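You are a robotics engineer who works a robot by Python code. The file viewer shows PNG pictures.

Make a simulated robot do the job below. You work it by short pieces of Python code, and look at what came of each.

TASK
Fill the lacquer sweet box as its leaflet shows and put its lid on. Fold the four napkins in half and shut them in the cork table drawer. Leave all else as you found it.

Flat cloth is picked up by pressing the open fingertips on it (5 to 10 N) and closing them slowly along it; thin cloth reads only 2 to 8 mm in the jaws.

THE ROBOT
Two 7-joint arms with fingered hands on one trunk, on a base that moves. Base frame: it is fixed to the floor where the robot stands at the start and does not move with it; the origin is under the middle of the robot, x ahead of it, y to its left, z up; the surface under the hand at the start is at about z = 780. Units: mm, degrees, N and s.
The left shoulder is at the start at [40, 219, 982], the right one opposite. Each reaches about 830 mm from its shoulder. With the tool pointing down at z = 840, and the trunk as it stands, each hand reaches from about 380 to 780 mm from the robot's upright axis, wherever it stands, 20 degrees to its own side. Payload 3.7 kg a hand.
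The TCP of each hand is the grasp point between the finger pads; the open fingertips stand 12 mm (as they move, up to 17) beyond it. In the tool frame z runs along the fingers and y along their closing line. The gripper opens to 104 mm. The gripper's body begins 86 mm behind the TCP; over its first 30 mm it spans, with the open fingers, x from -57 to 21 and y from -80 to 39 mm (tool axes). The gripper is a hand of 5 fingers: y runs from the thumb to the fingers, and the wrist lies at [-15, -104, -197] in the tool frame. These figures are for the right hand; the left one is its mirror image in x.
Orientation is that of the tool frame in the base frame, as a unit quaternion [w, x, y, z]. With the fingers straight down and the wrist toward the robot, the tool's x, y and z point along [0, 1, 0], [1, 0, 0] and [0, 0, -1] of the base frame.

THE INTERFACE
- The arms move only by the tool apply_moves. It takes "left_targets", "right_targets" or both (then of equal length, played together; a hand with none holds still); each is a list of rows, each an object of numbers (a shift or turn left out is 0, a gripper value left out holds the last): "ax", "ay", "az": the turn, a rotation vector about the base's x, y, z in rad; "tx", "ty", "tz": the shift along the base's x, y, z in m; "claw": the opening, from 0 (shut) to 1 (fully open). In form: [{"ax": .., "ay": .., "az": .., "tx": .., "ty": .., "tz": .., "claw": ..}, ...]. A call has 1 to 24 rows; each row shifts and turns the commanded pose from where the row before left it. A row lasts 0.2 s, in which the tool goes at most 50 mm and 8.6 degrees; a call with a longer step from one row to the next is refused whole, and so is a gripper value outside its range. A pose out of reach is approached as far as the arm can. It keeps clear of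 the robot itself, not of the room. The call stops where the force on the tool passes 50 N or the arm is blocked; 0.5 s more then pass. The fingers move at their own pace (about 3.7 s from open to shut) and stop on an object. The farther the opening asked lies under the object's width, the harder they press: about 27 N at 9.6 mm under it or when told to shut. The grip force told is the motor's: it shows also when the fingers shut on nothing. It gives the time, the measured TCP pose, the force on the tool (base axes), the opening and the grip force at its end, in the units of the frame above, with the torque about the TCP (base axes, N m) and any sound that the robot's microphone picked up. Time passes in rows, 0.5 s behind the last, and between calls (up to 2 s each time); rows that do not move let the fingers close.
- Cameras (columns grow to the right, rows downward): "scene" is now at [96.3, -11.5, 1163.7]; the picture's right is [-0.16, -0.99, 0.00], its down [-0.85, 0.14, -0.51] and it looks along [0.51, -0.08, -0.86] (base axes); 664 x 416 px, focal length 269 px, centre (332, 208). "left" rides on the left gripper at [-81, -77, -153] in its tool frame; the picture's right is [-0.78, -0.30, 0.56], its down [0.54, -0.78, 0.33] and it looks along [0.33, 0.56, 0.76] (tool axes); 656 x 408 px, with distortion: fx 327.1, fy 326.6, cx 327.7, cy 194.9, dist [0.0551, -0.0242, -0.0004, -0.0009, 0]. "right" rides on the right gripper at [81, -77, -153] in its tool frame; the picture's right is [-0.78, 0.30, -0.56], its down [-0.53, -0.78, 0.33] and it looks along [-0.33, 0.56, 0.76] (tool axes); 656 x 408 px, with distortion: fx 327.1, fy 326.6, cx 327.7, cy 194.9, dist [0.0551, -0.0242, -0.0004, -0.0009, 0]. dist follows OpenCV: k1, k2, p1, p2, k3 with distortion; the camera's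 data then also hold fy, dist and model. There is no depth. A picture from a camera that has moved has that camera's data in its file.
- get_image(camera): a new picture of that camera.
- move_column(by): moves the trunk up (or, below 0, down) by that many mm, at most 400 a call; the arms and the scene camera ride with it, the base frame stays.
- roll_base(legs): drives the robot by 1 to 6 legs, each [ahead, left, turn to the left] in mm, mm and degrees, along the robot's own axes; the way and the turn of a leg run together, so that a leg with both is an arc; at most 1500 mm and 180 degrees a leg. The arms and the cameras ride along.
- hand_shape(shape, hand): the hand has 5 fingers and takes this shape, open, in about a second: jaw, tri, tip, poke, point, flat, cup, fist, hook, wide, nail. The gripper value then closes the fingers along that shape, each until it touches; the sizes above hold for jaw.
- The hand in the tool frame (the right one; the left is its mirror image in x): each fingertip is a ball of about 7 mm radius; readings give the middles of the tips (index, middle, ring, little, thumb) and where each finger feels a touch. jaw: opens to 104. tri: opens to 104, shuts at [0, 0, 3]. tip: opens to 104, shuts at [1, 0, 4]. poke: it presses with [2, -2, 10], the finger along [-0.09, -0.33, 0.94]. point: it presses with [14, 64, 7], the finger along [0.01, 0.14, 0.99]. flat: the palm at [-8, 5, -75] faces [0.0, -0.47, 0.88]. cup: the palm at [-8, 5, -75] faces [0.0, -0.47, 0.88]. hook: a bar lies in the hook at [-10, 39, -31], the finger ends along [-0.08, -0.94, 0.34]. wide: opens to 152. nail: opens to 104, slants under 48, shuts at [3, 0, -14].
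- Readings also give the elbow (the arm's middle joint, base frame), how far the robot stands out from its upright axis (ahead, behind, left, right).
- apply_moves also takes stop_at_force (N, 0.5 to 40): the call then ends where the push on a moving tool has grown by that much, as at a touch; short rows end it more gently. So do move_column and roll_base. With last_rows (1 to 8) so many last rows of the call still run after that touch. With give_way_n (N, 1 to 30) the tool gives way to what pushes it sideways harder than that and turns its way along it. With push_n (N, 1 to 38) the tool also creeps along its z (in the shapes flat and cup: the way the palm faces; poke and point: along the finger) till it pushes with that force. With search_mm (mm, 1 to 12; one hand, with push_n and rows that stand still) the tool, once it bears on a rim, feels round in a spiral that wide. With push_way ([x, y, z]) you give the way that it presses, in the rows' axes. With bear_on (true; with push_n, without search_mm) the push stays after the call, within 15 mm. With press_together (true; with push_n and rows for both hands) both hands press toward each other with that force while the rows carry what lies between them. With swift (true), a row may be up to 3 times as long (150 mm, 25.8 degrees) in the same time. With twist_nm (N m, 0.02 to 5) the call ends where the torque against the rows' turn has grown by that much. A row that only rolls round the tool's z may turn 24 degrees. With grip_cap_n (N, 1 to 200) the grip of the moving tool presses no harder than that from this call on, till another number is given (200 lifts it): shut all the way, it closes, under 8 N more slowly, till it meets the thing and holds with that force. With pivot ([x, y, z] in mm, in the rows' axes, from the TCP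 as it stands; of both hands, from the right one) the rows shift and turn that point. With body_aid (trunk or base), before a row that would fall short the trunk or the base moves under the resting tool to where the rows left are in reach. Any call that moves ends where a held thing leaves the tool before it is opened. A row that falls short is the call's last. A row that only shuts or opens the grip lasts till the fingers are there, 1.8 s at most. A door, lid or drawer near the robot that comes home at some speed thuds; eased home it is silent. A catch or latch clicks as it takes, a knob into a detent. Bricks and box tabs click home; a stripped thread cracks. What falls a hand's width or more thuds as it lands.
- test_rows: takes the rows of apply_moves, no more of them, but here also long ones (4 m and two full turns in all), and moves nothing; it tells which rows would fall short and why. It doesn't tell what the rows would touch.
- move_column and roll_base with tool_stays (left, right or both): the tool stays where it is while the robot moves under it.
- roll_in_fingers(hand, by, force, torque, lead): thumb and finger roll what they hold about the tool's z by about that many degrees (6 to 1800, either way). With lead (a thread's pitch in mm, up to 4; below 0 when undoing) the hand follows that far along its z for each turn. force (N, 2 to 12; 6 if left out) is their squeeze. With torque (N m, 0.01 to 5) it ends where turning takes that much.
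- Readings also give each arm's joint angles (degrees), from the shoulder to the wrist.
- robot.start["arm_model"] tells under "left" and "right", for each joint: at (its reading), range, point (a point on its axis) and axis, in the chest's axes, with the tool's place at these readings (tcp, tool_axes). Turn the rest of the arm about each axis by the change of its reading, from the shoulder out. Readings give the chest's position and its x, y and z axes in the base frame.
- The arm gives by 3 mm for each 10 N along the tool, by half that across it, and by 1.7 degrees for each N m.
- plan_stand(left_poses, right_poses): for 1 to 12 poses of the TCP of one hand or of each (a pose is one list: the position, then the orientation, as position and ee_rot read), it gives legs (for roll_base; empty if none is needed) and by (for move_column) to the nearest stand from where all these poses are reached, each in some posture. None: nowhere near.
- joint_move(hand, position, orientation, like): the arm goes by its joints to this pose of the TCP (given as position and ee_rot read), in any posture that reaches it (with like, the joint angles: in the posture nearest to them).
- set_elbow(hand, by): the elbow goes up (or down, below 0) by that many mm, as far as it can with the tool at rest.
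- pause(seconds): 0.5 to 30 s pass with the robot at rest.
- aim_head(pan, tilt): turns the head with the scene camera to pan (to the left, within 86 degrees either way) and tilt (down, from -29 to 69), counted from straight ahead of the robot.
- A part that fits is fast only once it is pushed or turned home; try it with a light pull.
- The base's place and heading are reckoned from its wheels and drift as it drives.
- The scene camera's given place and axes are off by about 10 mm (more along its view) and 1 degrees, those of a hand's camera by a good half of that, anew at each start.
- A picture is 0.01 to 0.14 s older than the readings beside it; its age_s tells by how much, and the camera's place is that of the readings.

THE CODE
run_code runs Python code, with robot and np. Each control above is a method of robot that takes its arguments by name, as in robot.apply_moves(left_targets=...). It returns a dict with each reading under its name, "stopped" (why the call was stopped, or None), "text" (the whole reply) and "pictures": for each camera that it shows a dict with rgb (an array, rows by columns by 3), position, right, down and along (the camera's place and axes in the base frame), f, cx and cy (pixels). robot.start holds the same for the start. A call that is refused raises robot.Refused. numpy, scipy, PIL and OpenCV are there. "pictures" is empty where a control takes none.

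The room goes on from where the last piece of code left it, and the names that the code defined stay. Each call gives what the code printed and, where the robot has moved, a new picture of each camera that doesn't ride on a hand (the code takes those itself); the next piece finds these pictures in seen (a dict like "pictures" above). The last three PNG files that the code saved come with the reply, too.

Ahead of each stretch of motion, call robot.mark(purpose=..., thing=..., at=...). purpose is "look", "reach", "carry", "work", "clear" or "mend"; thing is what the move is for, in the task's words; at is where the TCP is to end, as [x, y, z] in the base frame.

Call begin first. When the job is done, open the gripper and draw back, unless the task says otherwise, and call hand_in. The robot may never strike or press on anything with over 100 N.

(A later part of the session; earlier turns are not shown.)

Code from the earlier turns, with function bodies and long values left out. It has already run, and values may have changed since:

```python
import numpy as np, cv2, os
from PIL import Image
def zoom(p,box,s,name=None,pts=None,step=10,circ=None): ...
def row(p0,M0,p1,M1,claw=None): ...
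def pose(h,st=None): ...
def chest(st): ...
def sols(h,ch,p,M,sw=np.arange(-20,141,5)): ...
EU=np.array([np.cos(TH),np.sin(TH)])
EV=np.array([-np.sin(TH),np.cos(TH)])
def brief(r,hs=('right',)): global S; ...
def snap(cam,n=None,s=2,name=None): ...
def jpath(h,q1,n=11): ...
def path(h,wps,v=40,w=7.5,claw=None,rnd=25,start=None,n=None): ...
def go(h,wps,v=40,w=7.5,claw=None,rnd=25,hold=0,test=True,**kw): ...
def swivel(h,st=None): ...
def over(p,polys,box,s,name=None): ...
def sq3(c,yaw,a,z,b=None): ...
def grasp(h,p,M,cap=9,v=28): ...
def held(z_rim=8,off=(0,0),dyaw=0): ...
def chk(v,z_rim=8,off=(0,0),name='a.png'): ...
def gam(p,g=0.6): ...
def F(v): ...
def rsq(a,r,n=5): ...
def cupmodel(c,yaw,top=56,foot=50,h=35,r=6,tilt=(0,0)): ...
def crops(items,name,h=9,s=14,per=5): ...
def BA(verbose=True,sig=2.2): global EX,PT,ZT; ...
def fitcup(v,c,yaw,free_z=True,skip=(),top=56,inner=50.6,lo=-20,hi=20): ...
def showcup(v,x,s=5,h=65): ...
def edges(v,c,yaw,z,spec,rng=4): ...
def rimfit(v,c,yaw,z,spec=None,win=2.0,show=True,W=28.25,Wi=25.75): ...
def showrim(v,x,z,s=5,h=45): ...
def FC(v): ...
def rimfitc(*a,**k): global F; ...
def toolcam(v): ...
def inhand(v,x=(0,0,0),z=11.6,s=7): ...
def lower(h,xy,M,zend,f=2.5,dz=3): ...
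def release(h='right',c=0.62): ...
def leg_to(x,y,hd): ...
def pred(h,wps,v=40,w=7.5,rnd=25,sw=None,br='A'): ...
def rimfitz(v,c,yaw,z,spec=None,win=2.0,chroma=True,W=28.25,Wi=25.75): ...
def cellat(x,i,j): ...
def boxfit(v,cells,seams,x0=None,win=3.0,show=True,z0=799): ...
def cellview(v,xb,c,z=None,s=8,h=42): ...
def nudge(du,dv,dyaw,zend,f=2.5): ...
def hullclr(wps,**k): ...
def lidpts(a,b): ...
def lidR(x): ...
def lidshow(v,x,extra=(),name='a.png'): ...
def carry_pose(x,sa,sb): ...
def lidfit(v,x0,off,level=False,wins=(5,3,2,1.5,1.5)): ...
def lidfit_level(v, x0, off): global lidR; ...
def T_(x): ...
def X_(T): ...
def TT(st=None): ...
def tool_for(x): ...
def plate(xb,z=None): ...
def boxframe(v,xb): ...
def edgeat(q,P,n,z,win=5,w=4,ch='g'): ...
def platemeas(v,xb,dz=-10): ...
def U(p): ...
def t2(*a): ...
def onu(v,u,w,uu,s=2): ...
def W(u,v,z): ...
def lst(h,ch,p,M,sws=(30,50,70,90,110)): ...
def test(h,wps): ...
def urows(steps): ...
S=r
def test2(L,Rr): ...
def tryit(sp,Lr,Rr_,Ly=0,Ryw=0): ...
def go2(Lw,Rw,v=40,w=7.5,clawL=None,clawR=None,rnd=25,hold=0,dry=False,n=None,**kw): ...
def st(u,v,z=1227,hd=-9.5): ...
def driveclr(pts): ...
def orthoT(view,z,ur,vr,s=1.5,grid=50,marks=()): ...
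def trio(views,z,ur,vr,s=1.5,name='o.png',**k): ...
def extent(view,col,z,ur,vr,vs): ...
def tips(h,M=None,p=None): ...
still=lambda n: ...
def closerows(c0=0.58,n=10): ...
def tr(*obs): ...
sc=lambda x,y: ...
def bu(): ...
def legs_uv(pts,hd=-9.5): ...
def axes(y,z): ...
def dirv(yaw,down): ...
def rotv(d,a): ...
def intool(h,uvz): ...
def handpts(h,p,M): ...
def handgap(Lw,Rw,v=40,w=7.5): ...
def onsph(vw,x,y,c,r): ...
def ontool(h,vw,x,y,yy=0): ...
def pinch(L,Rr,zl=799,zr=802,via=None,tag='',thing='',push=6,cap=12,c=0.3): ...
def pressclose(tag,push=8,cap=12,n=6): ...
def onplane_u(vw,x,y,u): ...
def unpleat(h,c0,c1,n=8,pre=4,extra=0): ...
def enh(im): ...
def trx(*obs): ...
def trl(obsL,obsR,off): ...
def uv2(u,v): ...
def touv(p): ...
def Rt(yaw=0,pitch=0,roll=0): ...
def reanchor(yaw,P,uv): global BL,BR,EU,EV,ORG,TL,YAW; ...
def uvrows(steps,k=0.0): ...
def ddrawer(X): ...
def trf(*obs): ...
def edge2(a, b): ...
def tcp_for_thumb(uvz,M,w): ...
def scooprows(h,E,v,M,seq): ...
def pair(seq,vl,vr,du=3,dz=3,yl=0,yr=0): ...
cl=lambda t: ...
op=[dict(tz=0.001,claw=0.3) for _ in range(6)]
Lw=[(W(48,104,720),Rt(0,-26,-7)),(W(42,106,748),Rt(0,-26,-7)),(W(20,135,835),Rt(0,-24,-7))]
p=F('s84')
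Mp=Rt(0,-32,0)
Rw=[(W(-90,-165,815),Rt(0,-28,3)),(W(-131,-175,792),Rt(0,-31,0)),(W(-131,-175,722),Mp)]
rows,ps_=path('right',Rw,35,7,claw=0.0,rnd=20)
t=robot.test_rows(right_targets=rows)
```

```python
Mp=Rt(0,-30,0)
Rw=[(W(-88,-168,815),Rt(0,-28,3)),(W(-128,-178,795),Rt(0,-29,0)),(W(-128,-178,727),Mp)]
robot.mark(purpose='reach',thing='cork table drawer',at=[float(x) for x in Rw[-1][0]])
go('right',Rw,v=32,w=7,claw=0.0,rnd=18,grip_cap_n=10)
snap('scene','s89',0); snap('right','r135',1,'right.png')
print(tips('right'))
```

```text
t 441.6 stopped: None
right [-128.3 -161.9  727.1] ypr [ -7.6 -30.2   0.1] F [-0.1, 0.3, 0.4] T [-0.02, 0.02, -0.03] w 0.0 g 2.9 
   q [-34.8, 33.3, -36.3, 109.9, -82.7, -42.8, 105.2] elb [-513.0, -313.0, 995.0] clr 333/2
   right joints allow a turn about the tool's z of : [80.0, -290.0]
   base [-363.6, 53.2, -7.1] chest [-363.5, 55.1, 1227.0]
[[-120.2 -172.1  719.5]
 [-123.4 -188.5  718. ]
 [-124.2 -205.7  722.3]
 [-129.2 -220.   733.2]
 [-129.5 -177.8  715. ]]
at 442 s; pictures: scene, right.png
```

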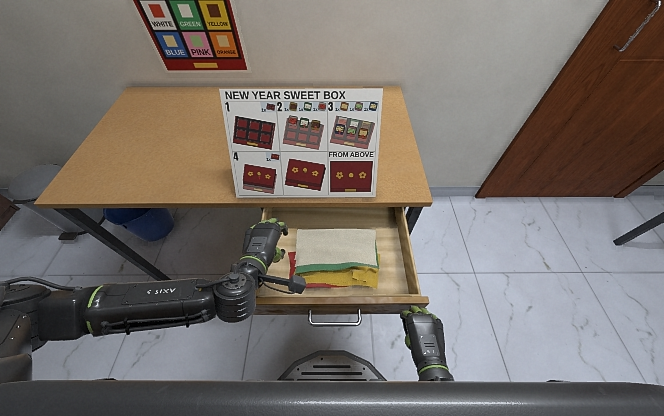

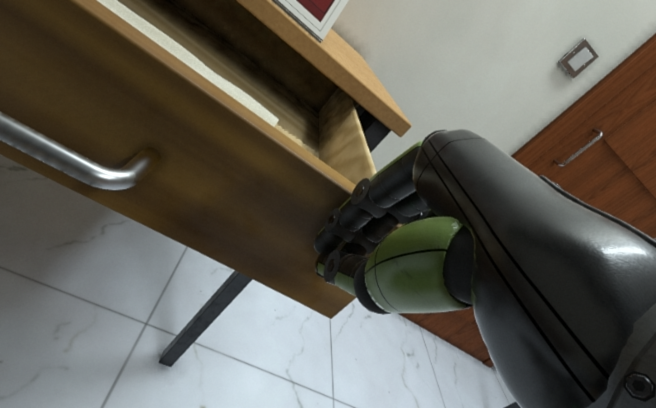

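```python
steps=np.array([6,7,7,8,12,16,20,22,22,22,22,22,22,20,16,12,8.]); cs=np.cumsum(steps)
pp,pM=pose('right'); u0=U(pp); rows=[]
for s in cs:
    f=min(max((s-15)/200,0),1)
    p_=W(-128+s,-178+0.021*s,727-5*f); M_=Rt(0,-30-18*f,0); rows.append(row(pp,pM,p_,M_)); pp,pM=p_,M_
t=robot.test_rows(right_targets=rows); print(t['text'][:100], U(pp))
robot.mark(purpose='work',thing='cork table drawer',at=[float(x) for x in W(176,-172,722)])
if 'fall short' not in t['text']: brief(robot.apply_moves(right_targets=rows))
snap('scene','s90',2,'scene.png'); snap('right','r136',1,'right.png'); snap('left','l90',1,'left.png')
print(tips('right'))
```

```text
every row is in reach
right fingertips at the last pose, as now bent (base frame): [[142.0, -186.0,  [ 136. -172.  722.]
t 445.5 stopped: None
right [ 129.3 -191.2  722.7] ypr [ -7.3 -48.   -0.5] F [-12.8, -0.7, 4.2] T [-0.03, -0.16, -0.16] w 0.0 g 3.2 
   q [5.8, 20.7, -41.1, 70.1, -99.1, -37.5, 130.1] elb [-319.0, -272.1, 929.0] clr 96/2
   right_touch : [[4.0, 3.0, 6.1], [-12.4, 17.7, -2.5], None, None, None]
   right joints allow a turn about the tool's z of : [80.0, -130.0]
   base [-363.6, 53.2, -7.1] chest [-364.7, 55.0, 1226.9]
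[[ 136.1 -166.4  716. ]
 [ 130.9 -184.1  713.4]
 [ 134.1 -200.9  719. ]
 [ 125.9 -215.1  727.9]
 [ 128.5 -173.7  708.8]]
at 445 s; pictures: scene, scene.png, right.png, left.png
```

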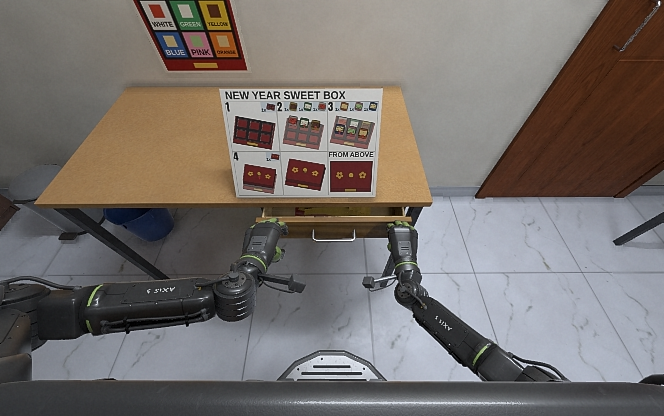

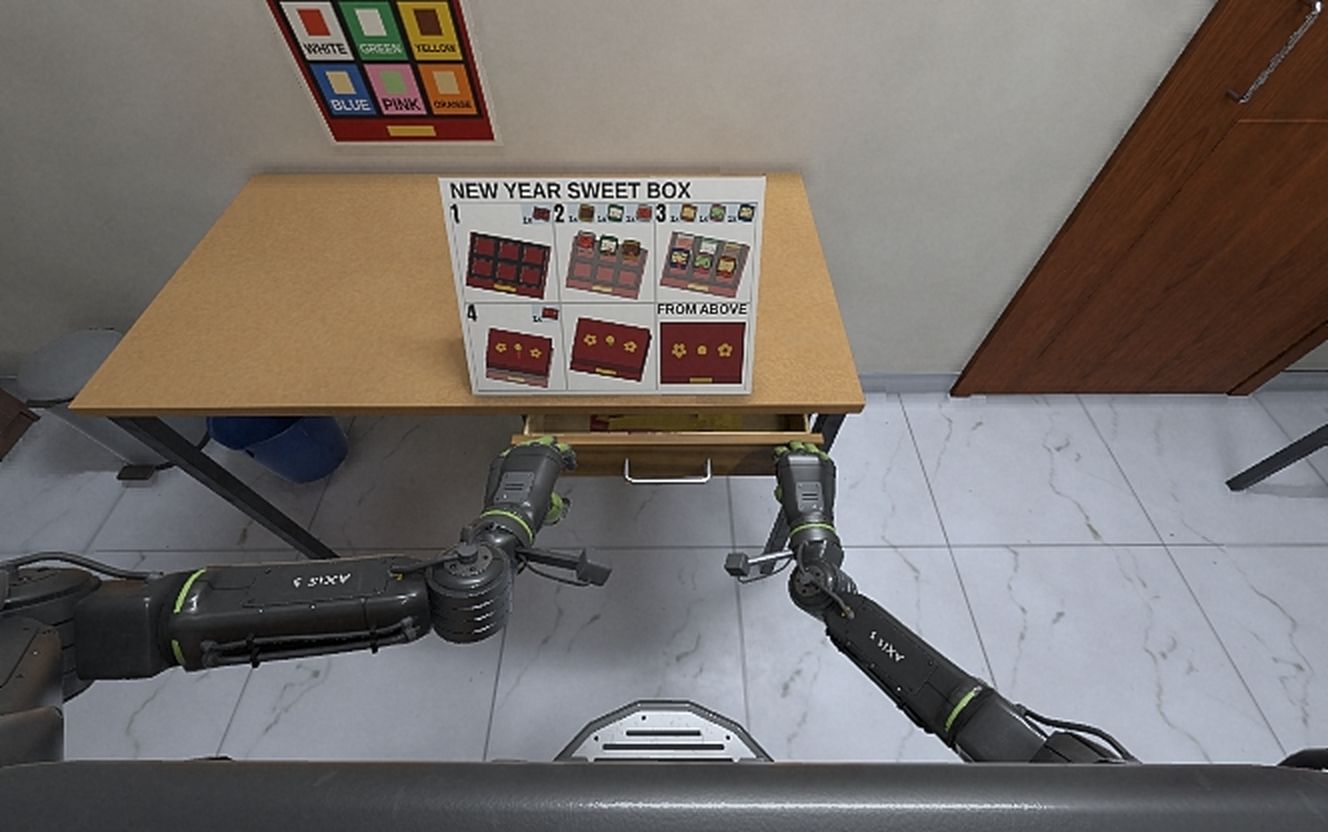

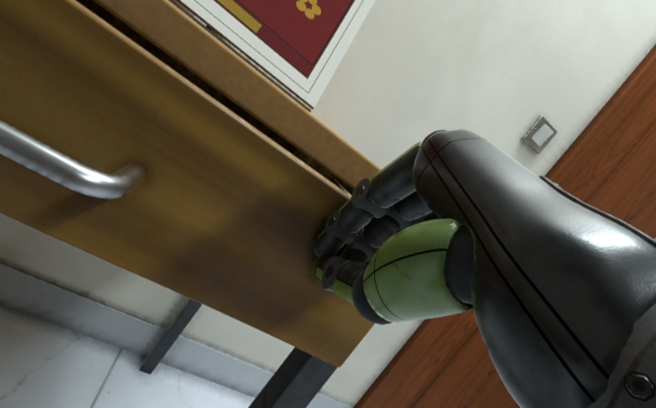

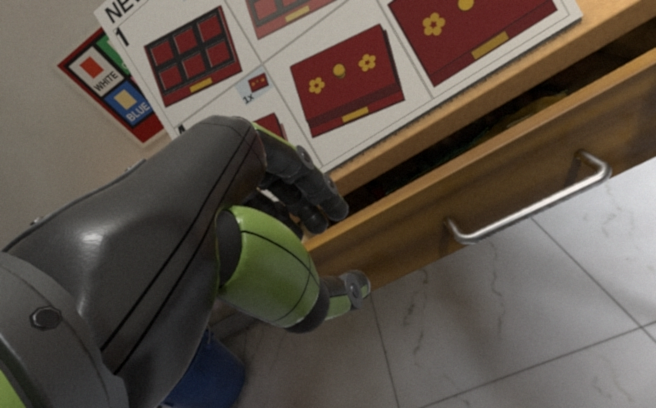

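```python
rows=[]
for i in range(13):
    r_=dict(tx=float(5*(EU[0]+0.021*EV[0])/1000),ty=float(5*(EU[1]+0.021*EV[1])/1000))
    if i<6:
        a=np.radians(-1.0)*np.r_[EV,0]; r_.update(ax=float(a[0]),ay=float(a[1]))
    rows.append(r_)
brief(robot.apply_moves(right_targets=rows,stop_at_force=10))
snap('scene','s91',0); snap('right','r137',1,'right.png'); snap('left','l91',1,'left.png')
print(U(pose('right')[0]),tips('right'))
Image.fromarray(np.vstack([zoom(F('s91'),(240,185,450,245),6)])).save('z1.png')
```

```text
t 448.7 stopped: stopped in row 13 (right hand): the force on the tool changed by as much as was asked; the commanded pose now lies on the row's line, as far along as the tool got
right [ 182.  -197.3  720.9] ypr [ -7.6 -53.9  -0.2] F [-8.8, 1.1, 1.7] T [-0.02, -0.04, -0.1] w 2.5 g 3.3 
   q [17.4, 16.2, -48.4, 50.9, -108.4, -44.9, 146.6] elb [-256.0, -254.0, 936.8] clr 53/2
   right_touch : [[2.8, 2.0, 8.2], [-11.7, 18.4, -0.6], None, None, None]
   right joints allow a turn about the tool's z of : [80.0, -140.0]
   heard : thud
   stopped in row 13 (right hand) : the force on the tool changed by as much as was asked; the commanded pose now lies on the row's line, as far along as the tool got
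   base [-363.4, 53.2, -7.1] chest [-363.2, 55.4, 1227.0]
[ 185. -172.  721.] [[ 187.5 -166.1  714.2]
 [ 185.5 -183.2  711. ]
 [ 186.8 -200.   717.4]
 [ 177.7 -214.3  725.3]
 [ 181.  -172.6  706.8]]
at 449 s; pictures: scene, right.png, left.png, z1.png
```

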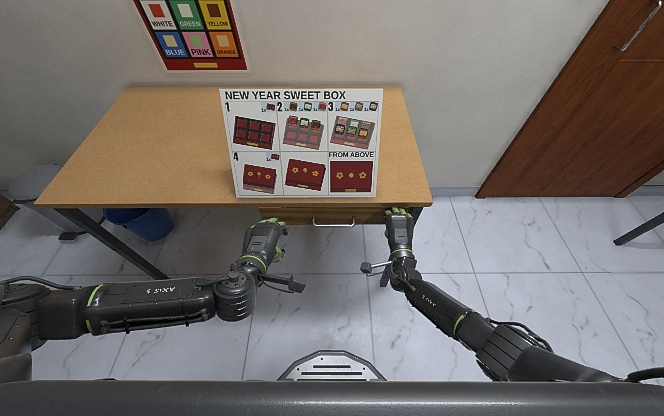

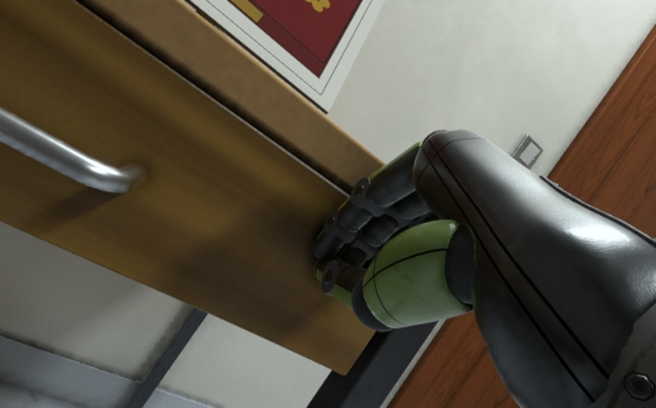

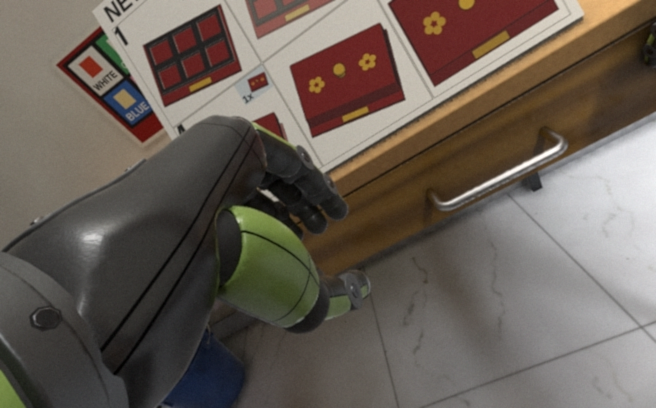

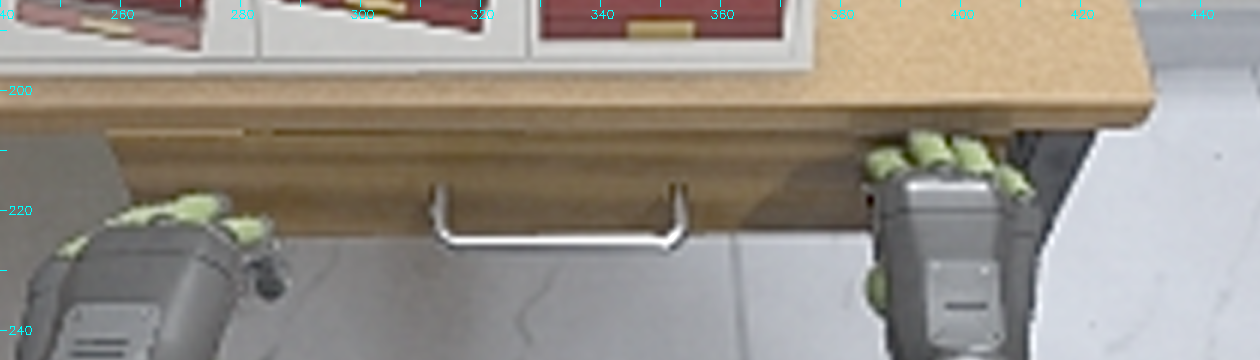

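```python
robot.mark(purpose='clear',thing='cork table drawer',at=[float(x) for x in W(20,-175,835)])
Rw=[(W(140,-173,727),Rt(0,-52,0)),(W(70,-175,770),Rt(0,-40,0)),(W(20,-175,835),Rt(0,-25,0))]
Lw=[(W(15,150,838),Rt(0,-25,-4))]
pl_,Ml_=pose('left')
rows,_=path('right',Rw,25,6,claw=lambda t:0.05 if t<0.15 else 1.0,rnd=20); rows+=still(8)
rl=[dict(claw=1.0) for _ in rows]
t=robot.test_rows(right_targets=rows,left_targets=rl); print(t['text'][:100])
if 'fall short' not in t['text']: brief(robot.apply_moves(right_targets=rows,left_targets=rl),('left','right'))
snap('scene','s92',2,'scene.png'); snap('right','r138',1,'right.png'); snap('left','l92',1,'left.png')
```

```text
every row is in reach
left fingertips at the last pose, as now bent (base frame): [[81.0, 119.0, 842
t 452.9 stopped: None
left [ 59.  128.8 835.8] ypr [ -7.4 -24.1  -7.1] F [0.7, 0.2, 0.0] T [-0.01, 0.03, -0.04] w 101.4 g 0.1 
   q [36.3, 48.5, -89.0, 123.1, -25.8, -70.0, 100.2] elb [-135.0, 473.0, 1046.0] clr 201/2
right [  20.6 -178.4  835.5] ypr [ -7.5 -24.9   0.3] F [0.1, 0.4, 0.5] T [-0.04, 0.05, -0.05] w 100.0 g 0.1 
   q [-7.2, 38.1, -35.6, 124.3, -26.5, -55.0, 63.0] elb [-391.0, -351.0, 970.9] clr 207/2
   left_mean force : [0.66, 0.29, -0.02]
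   right_mean force : [0.05, 0.32, 0.24]
   left joints allow a turn about the tool's z of : [330.0, -100.0]
   right joints allow a turn about the tool's z of : [80.0, -310.0]
   base [-363.6, 53.2, -7.1] chest [-362.2, 54.7, 1227.0]
at 453 s; pictures: scene, scene.png, right.png, left.png
```

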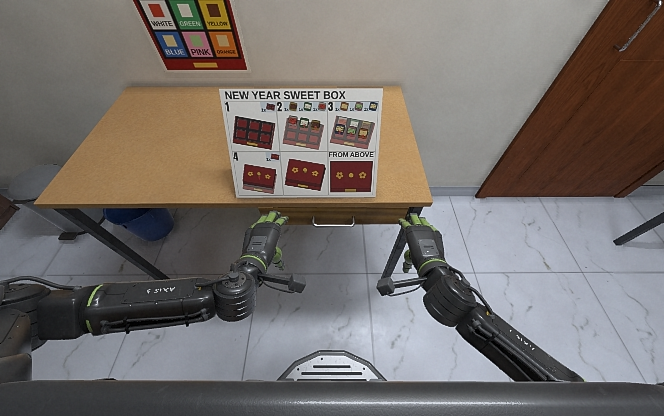

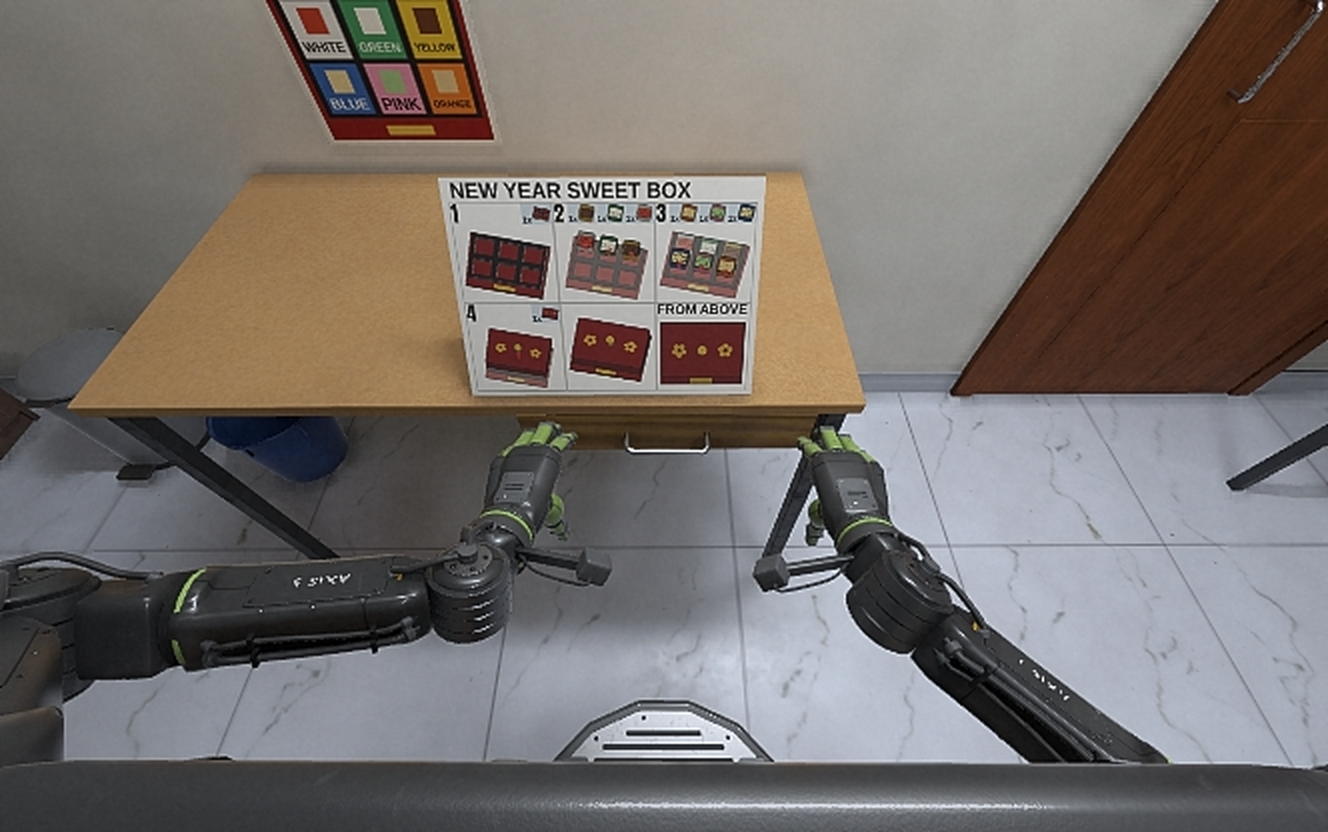

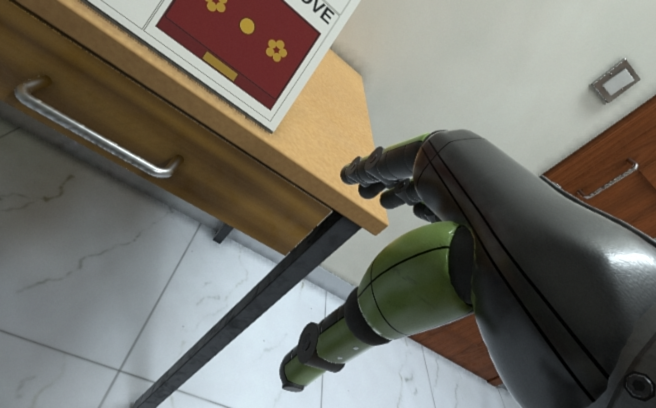

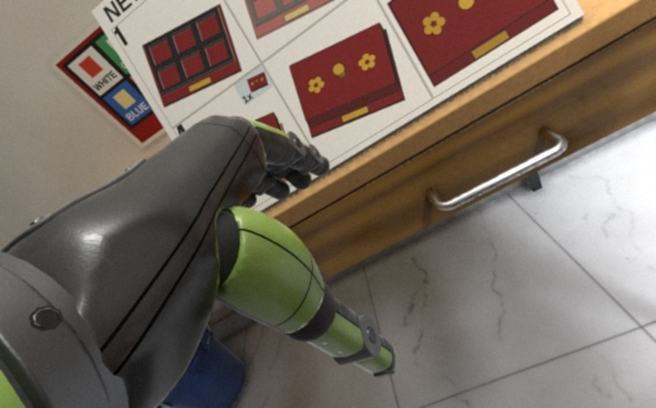

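```python
a=F('s88')['rgb'].astype(float); b=F('s92')['rgb'].astype(float)
d=np.abs(cv2.GaussianBlur(a,(0,0),1)-cv2.GaussianBlur(b*a.mean()/b.mean(),(0,0),1)).max(2)
Image.fromarray(np.clip(d*3,0,255).astype(np.uint8)).save('z1.png')
names=['s0','s4','s8','s9','s10','s11','s12','s13','s14']
ims=[cv2.putText(np.ascontiguousarray(F(n)['rgb']).astype(np.uint8),n,(5,20),0,0.7,(0,255,255),2) for n in names]
Image.fromarray(np.vstack([np.hstack(ims[i:i+3]) for i in (0,3,6)])).save('z2.png')
Image.fromarray(np.hstack([zoom(F('s82'),(440,95,560,180),6),zoom(F('l69'),(470,0,656,131),510/131)[:510]])).save('z3.png')
print('handle posts',trf(('l92',433,196),('r138',42,82)),trf(('l92',545,132),('r138',178,160)))
print('table edge top',edge2(('l92',500,83),('s92',340,203.2)))
```

```text
handle posts (array([200.2,  69.1, 686.9]), [2.1, 2.1]) (array([202. , -65.1, 692.5]), [0.9, 0.9])
table edge top [190.7 779. ]
at 453 s; pictures: z1.png, z2.png, z3.png
```

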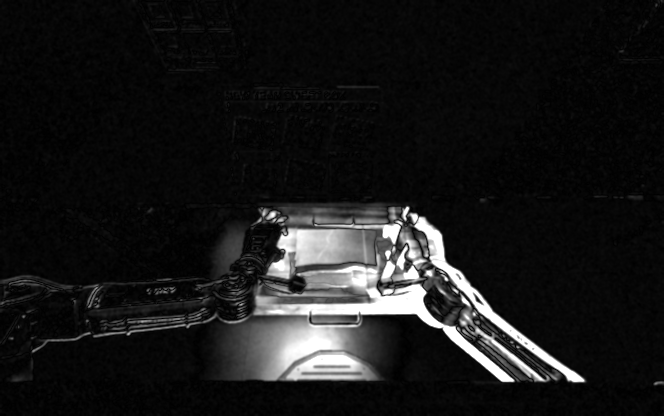

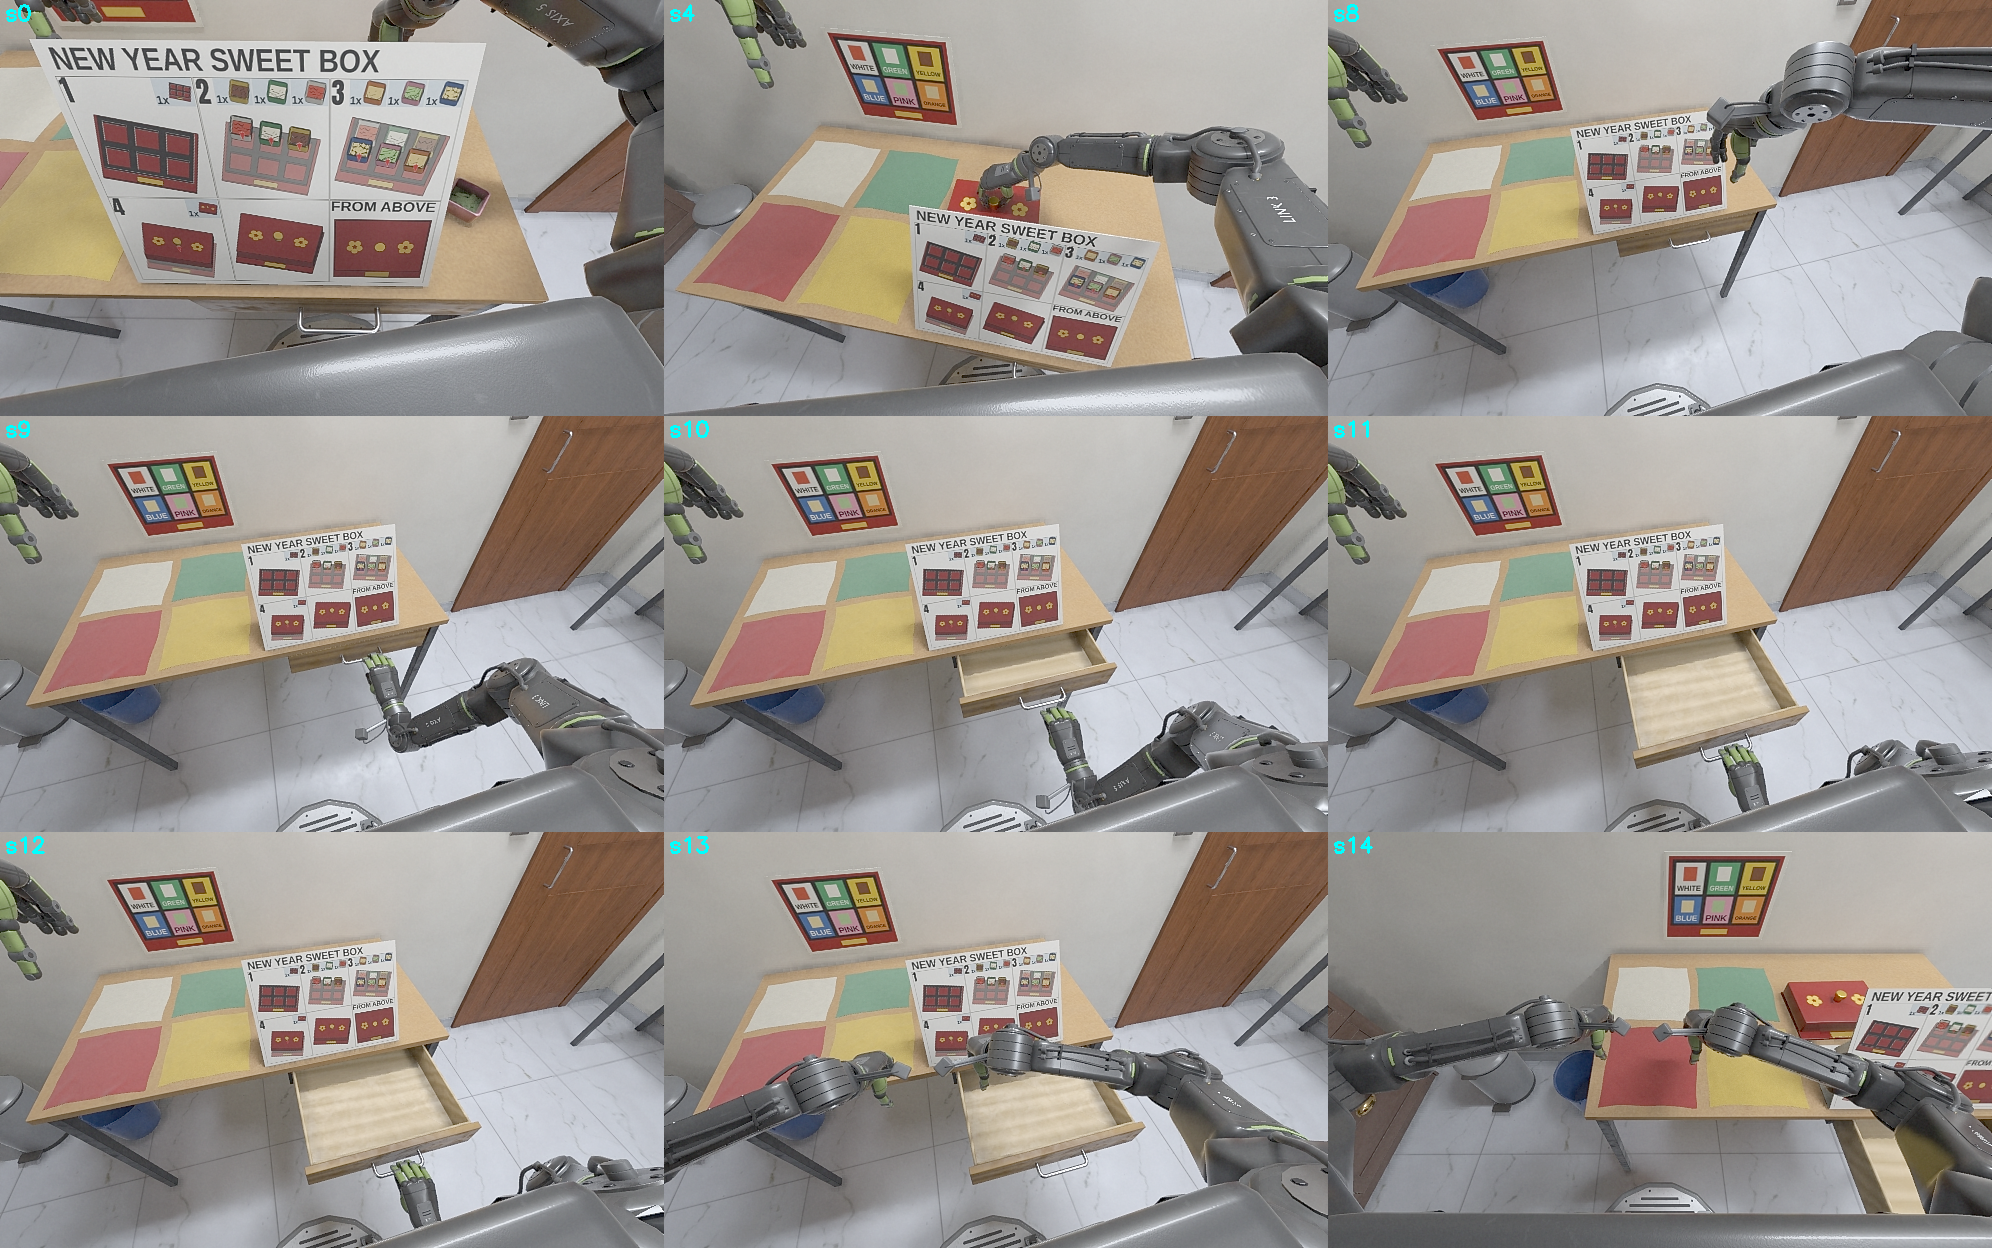

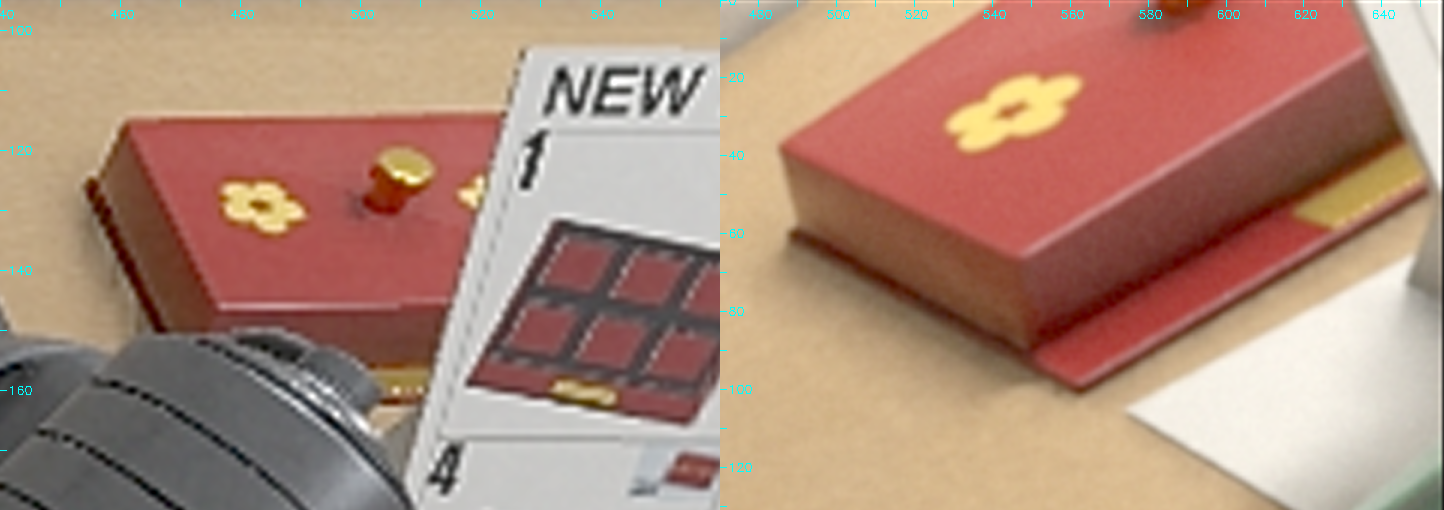

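Request:
hand_in()

```text
Handed in.
```

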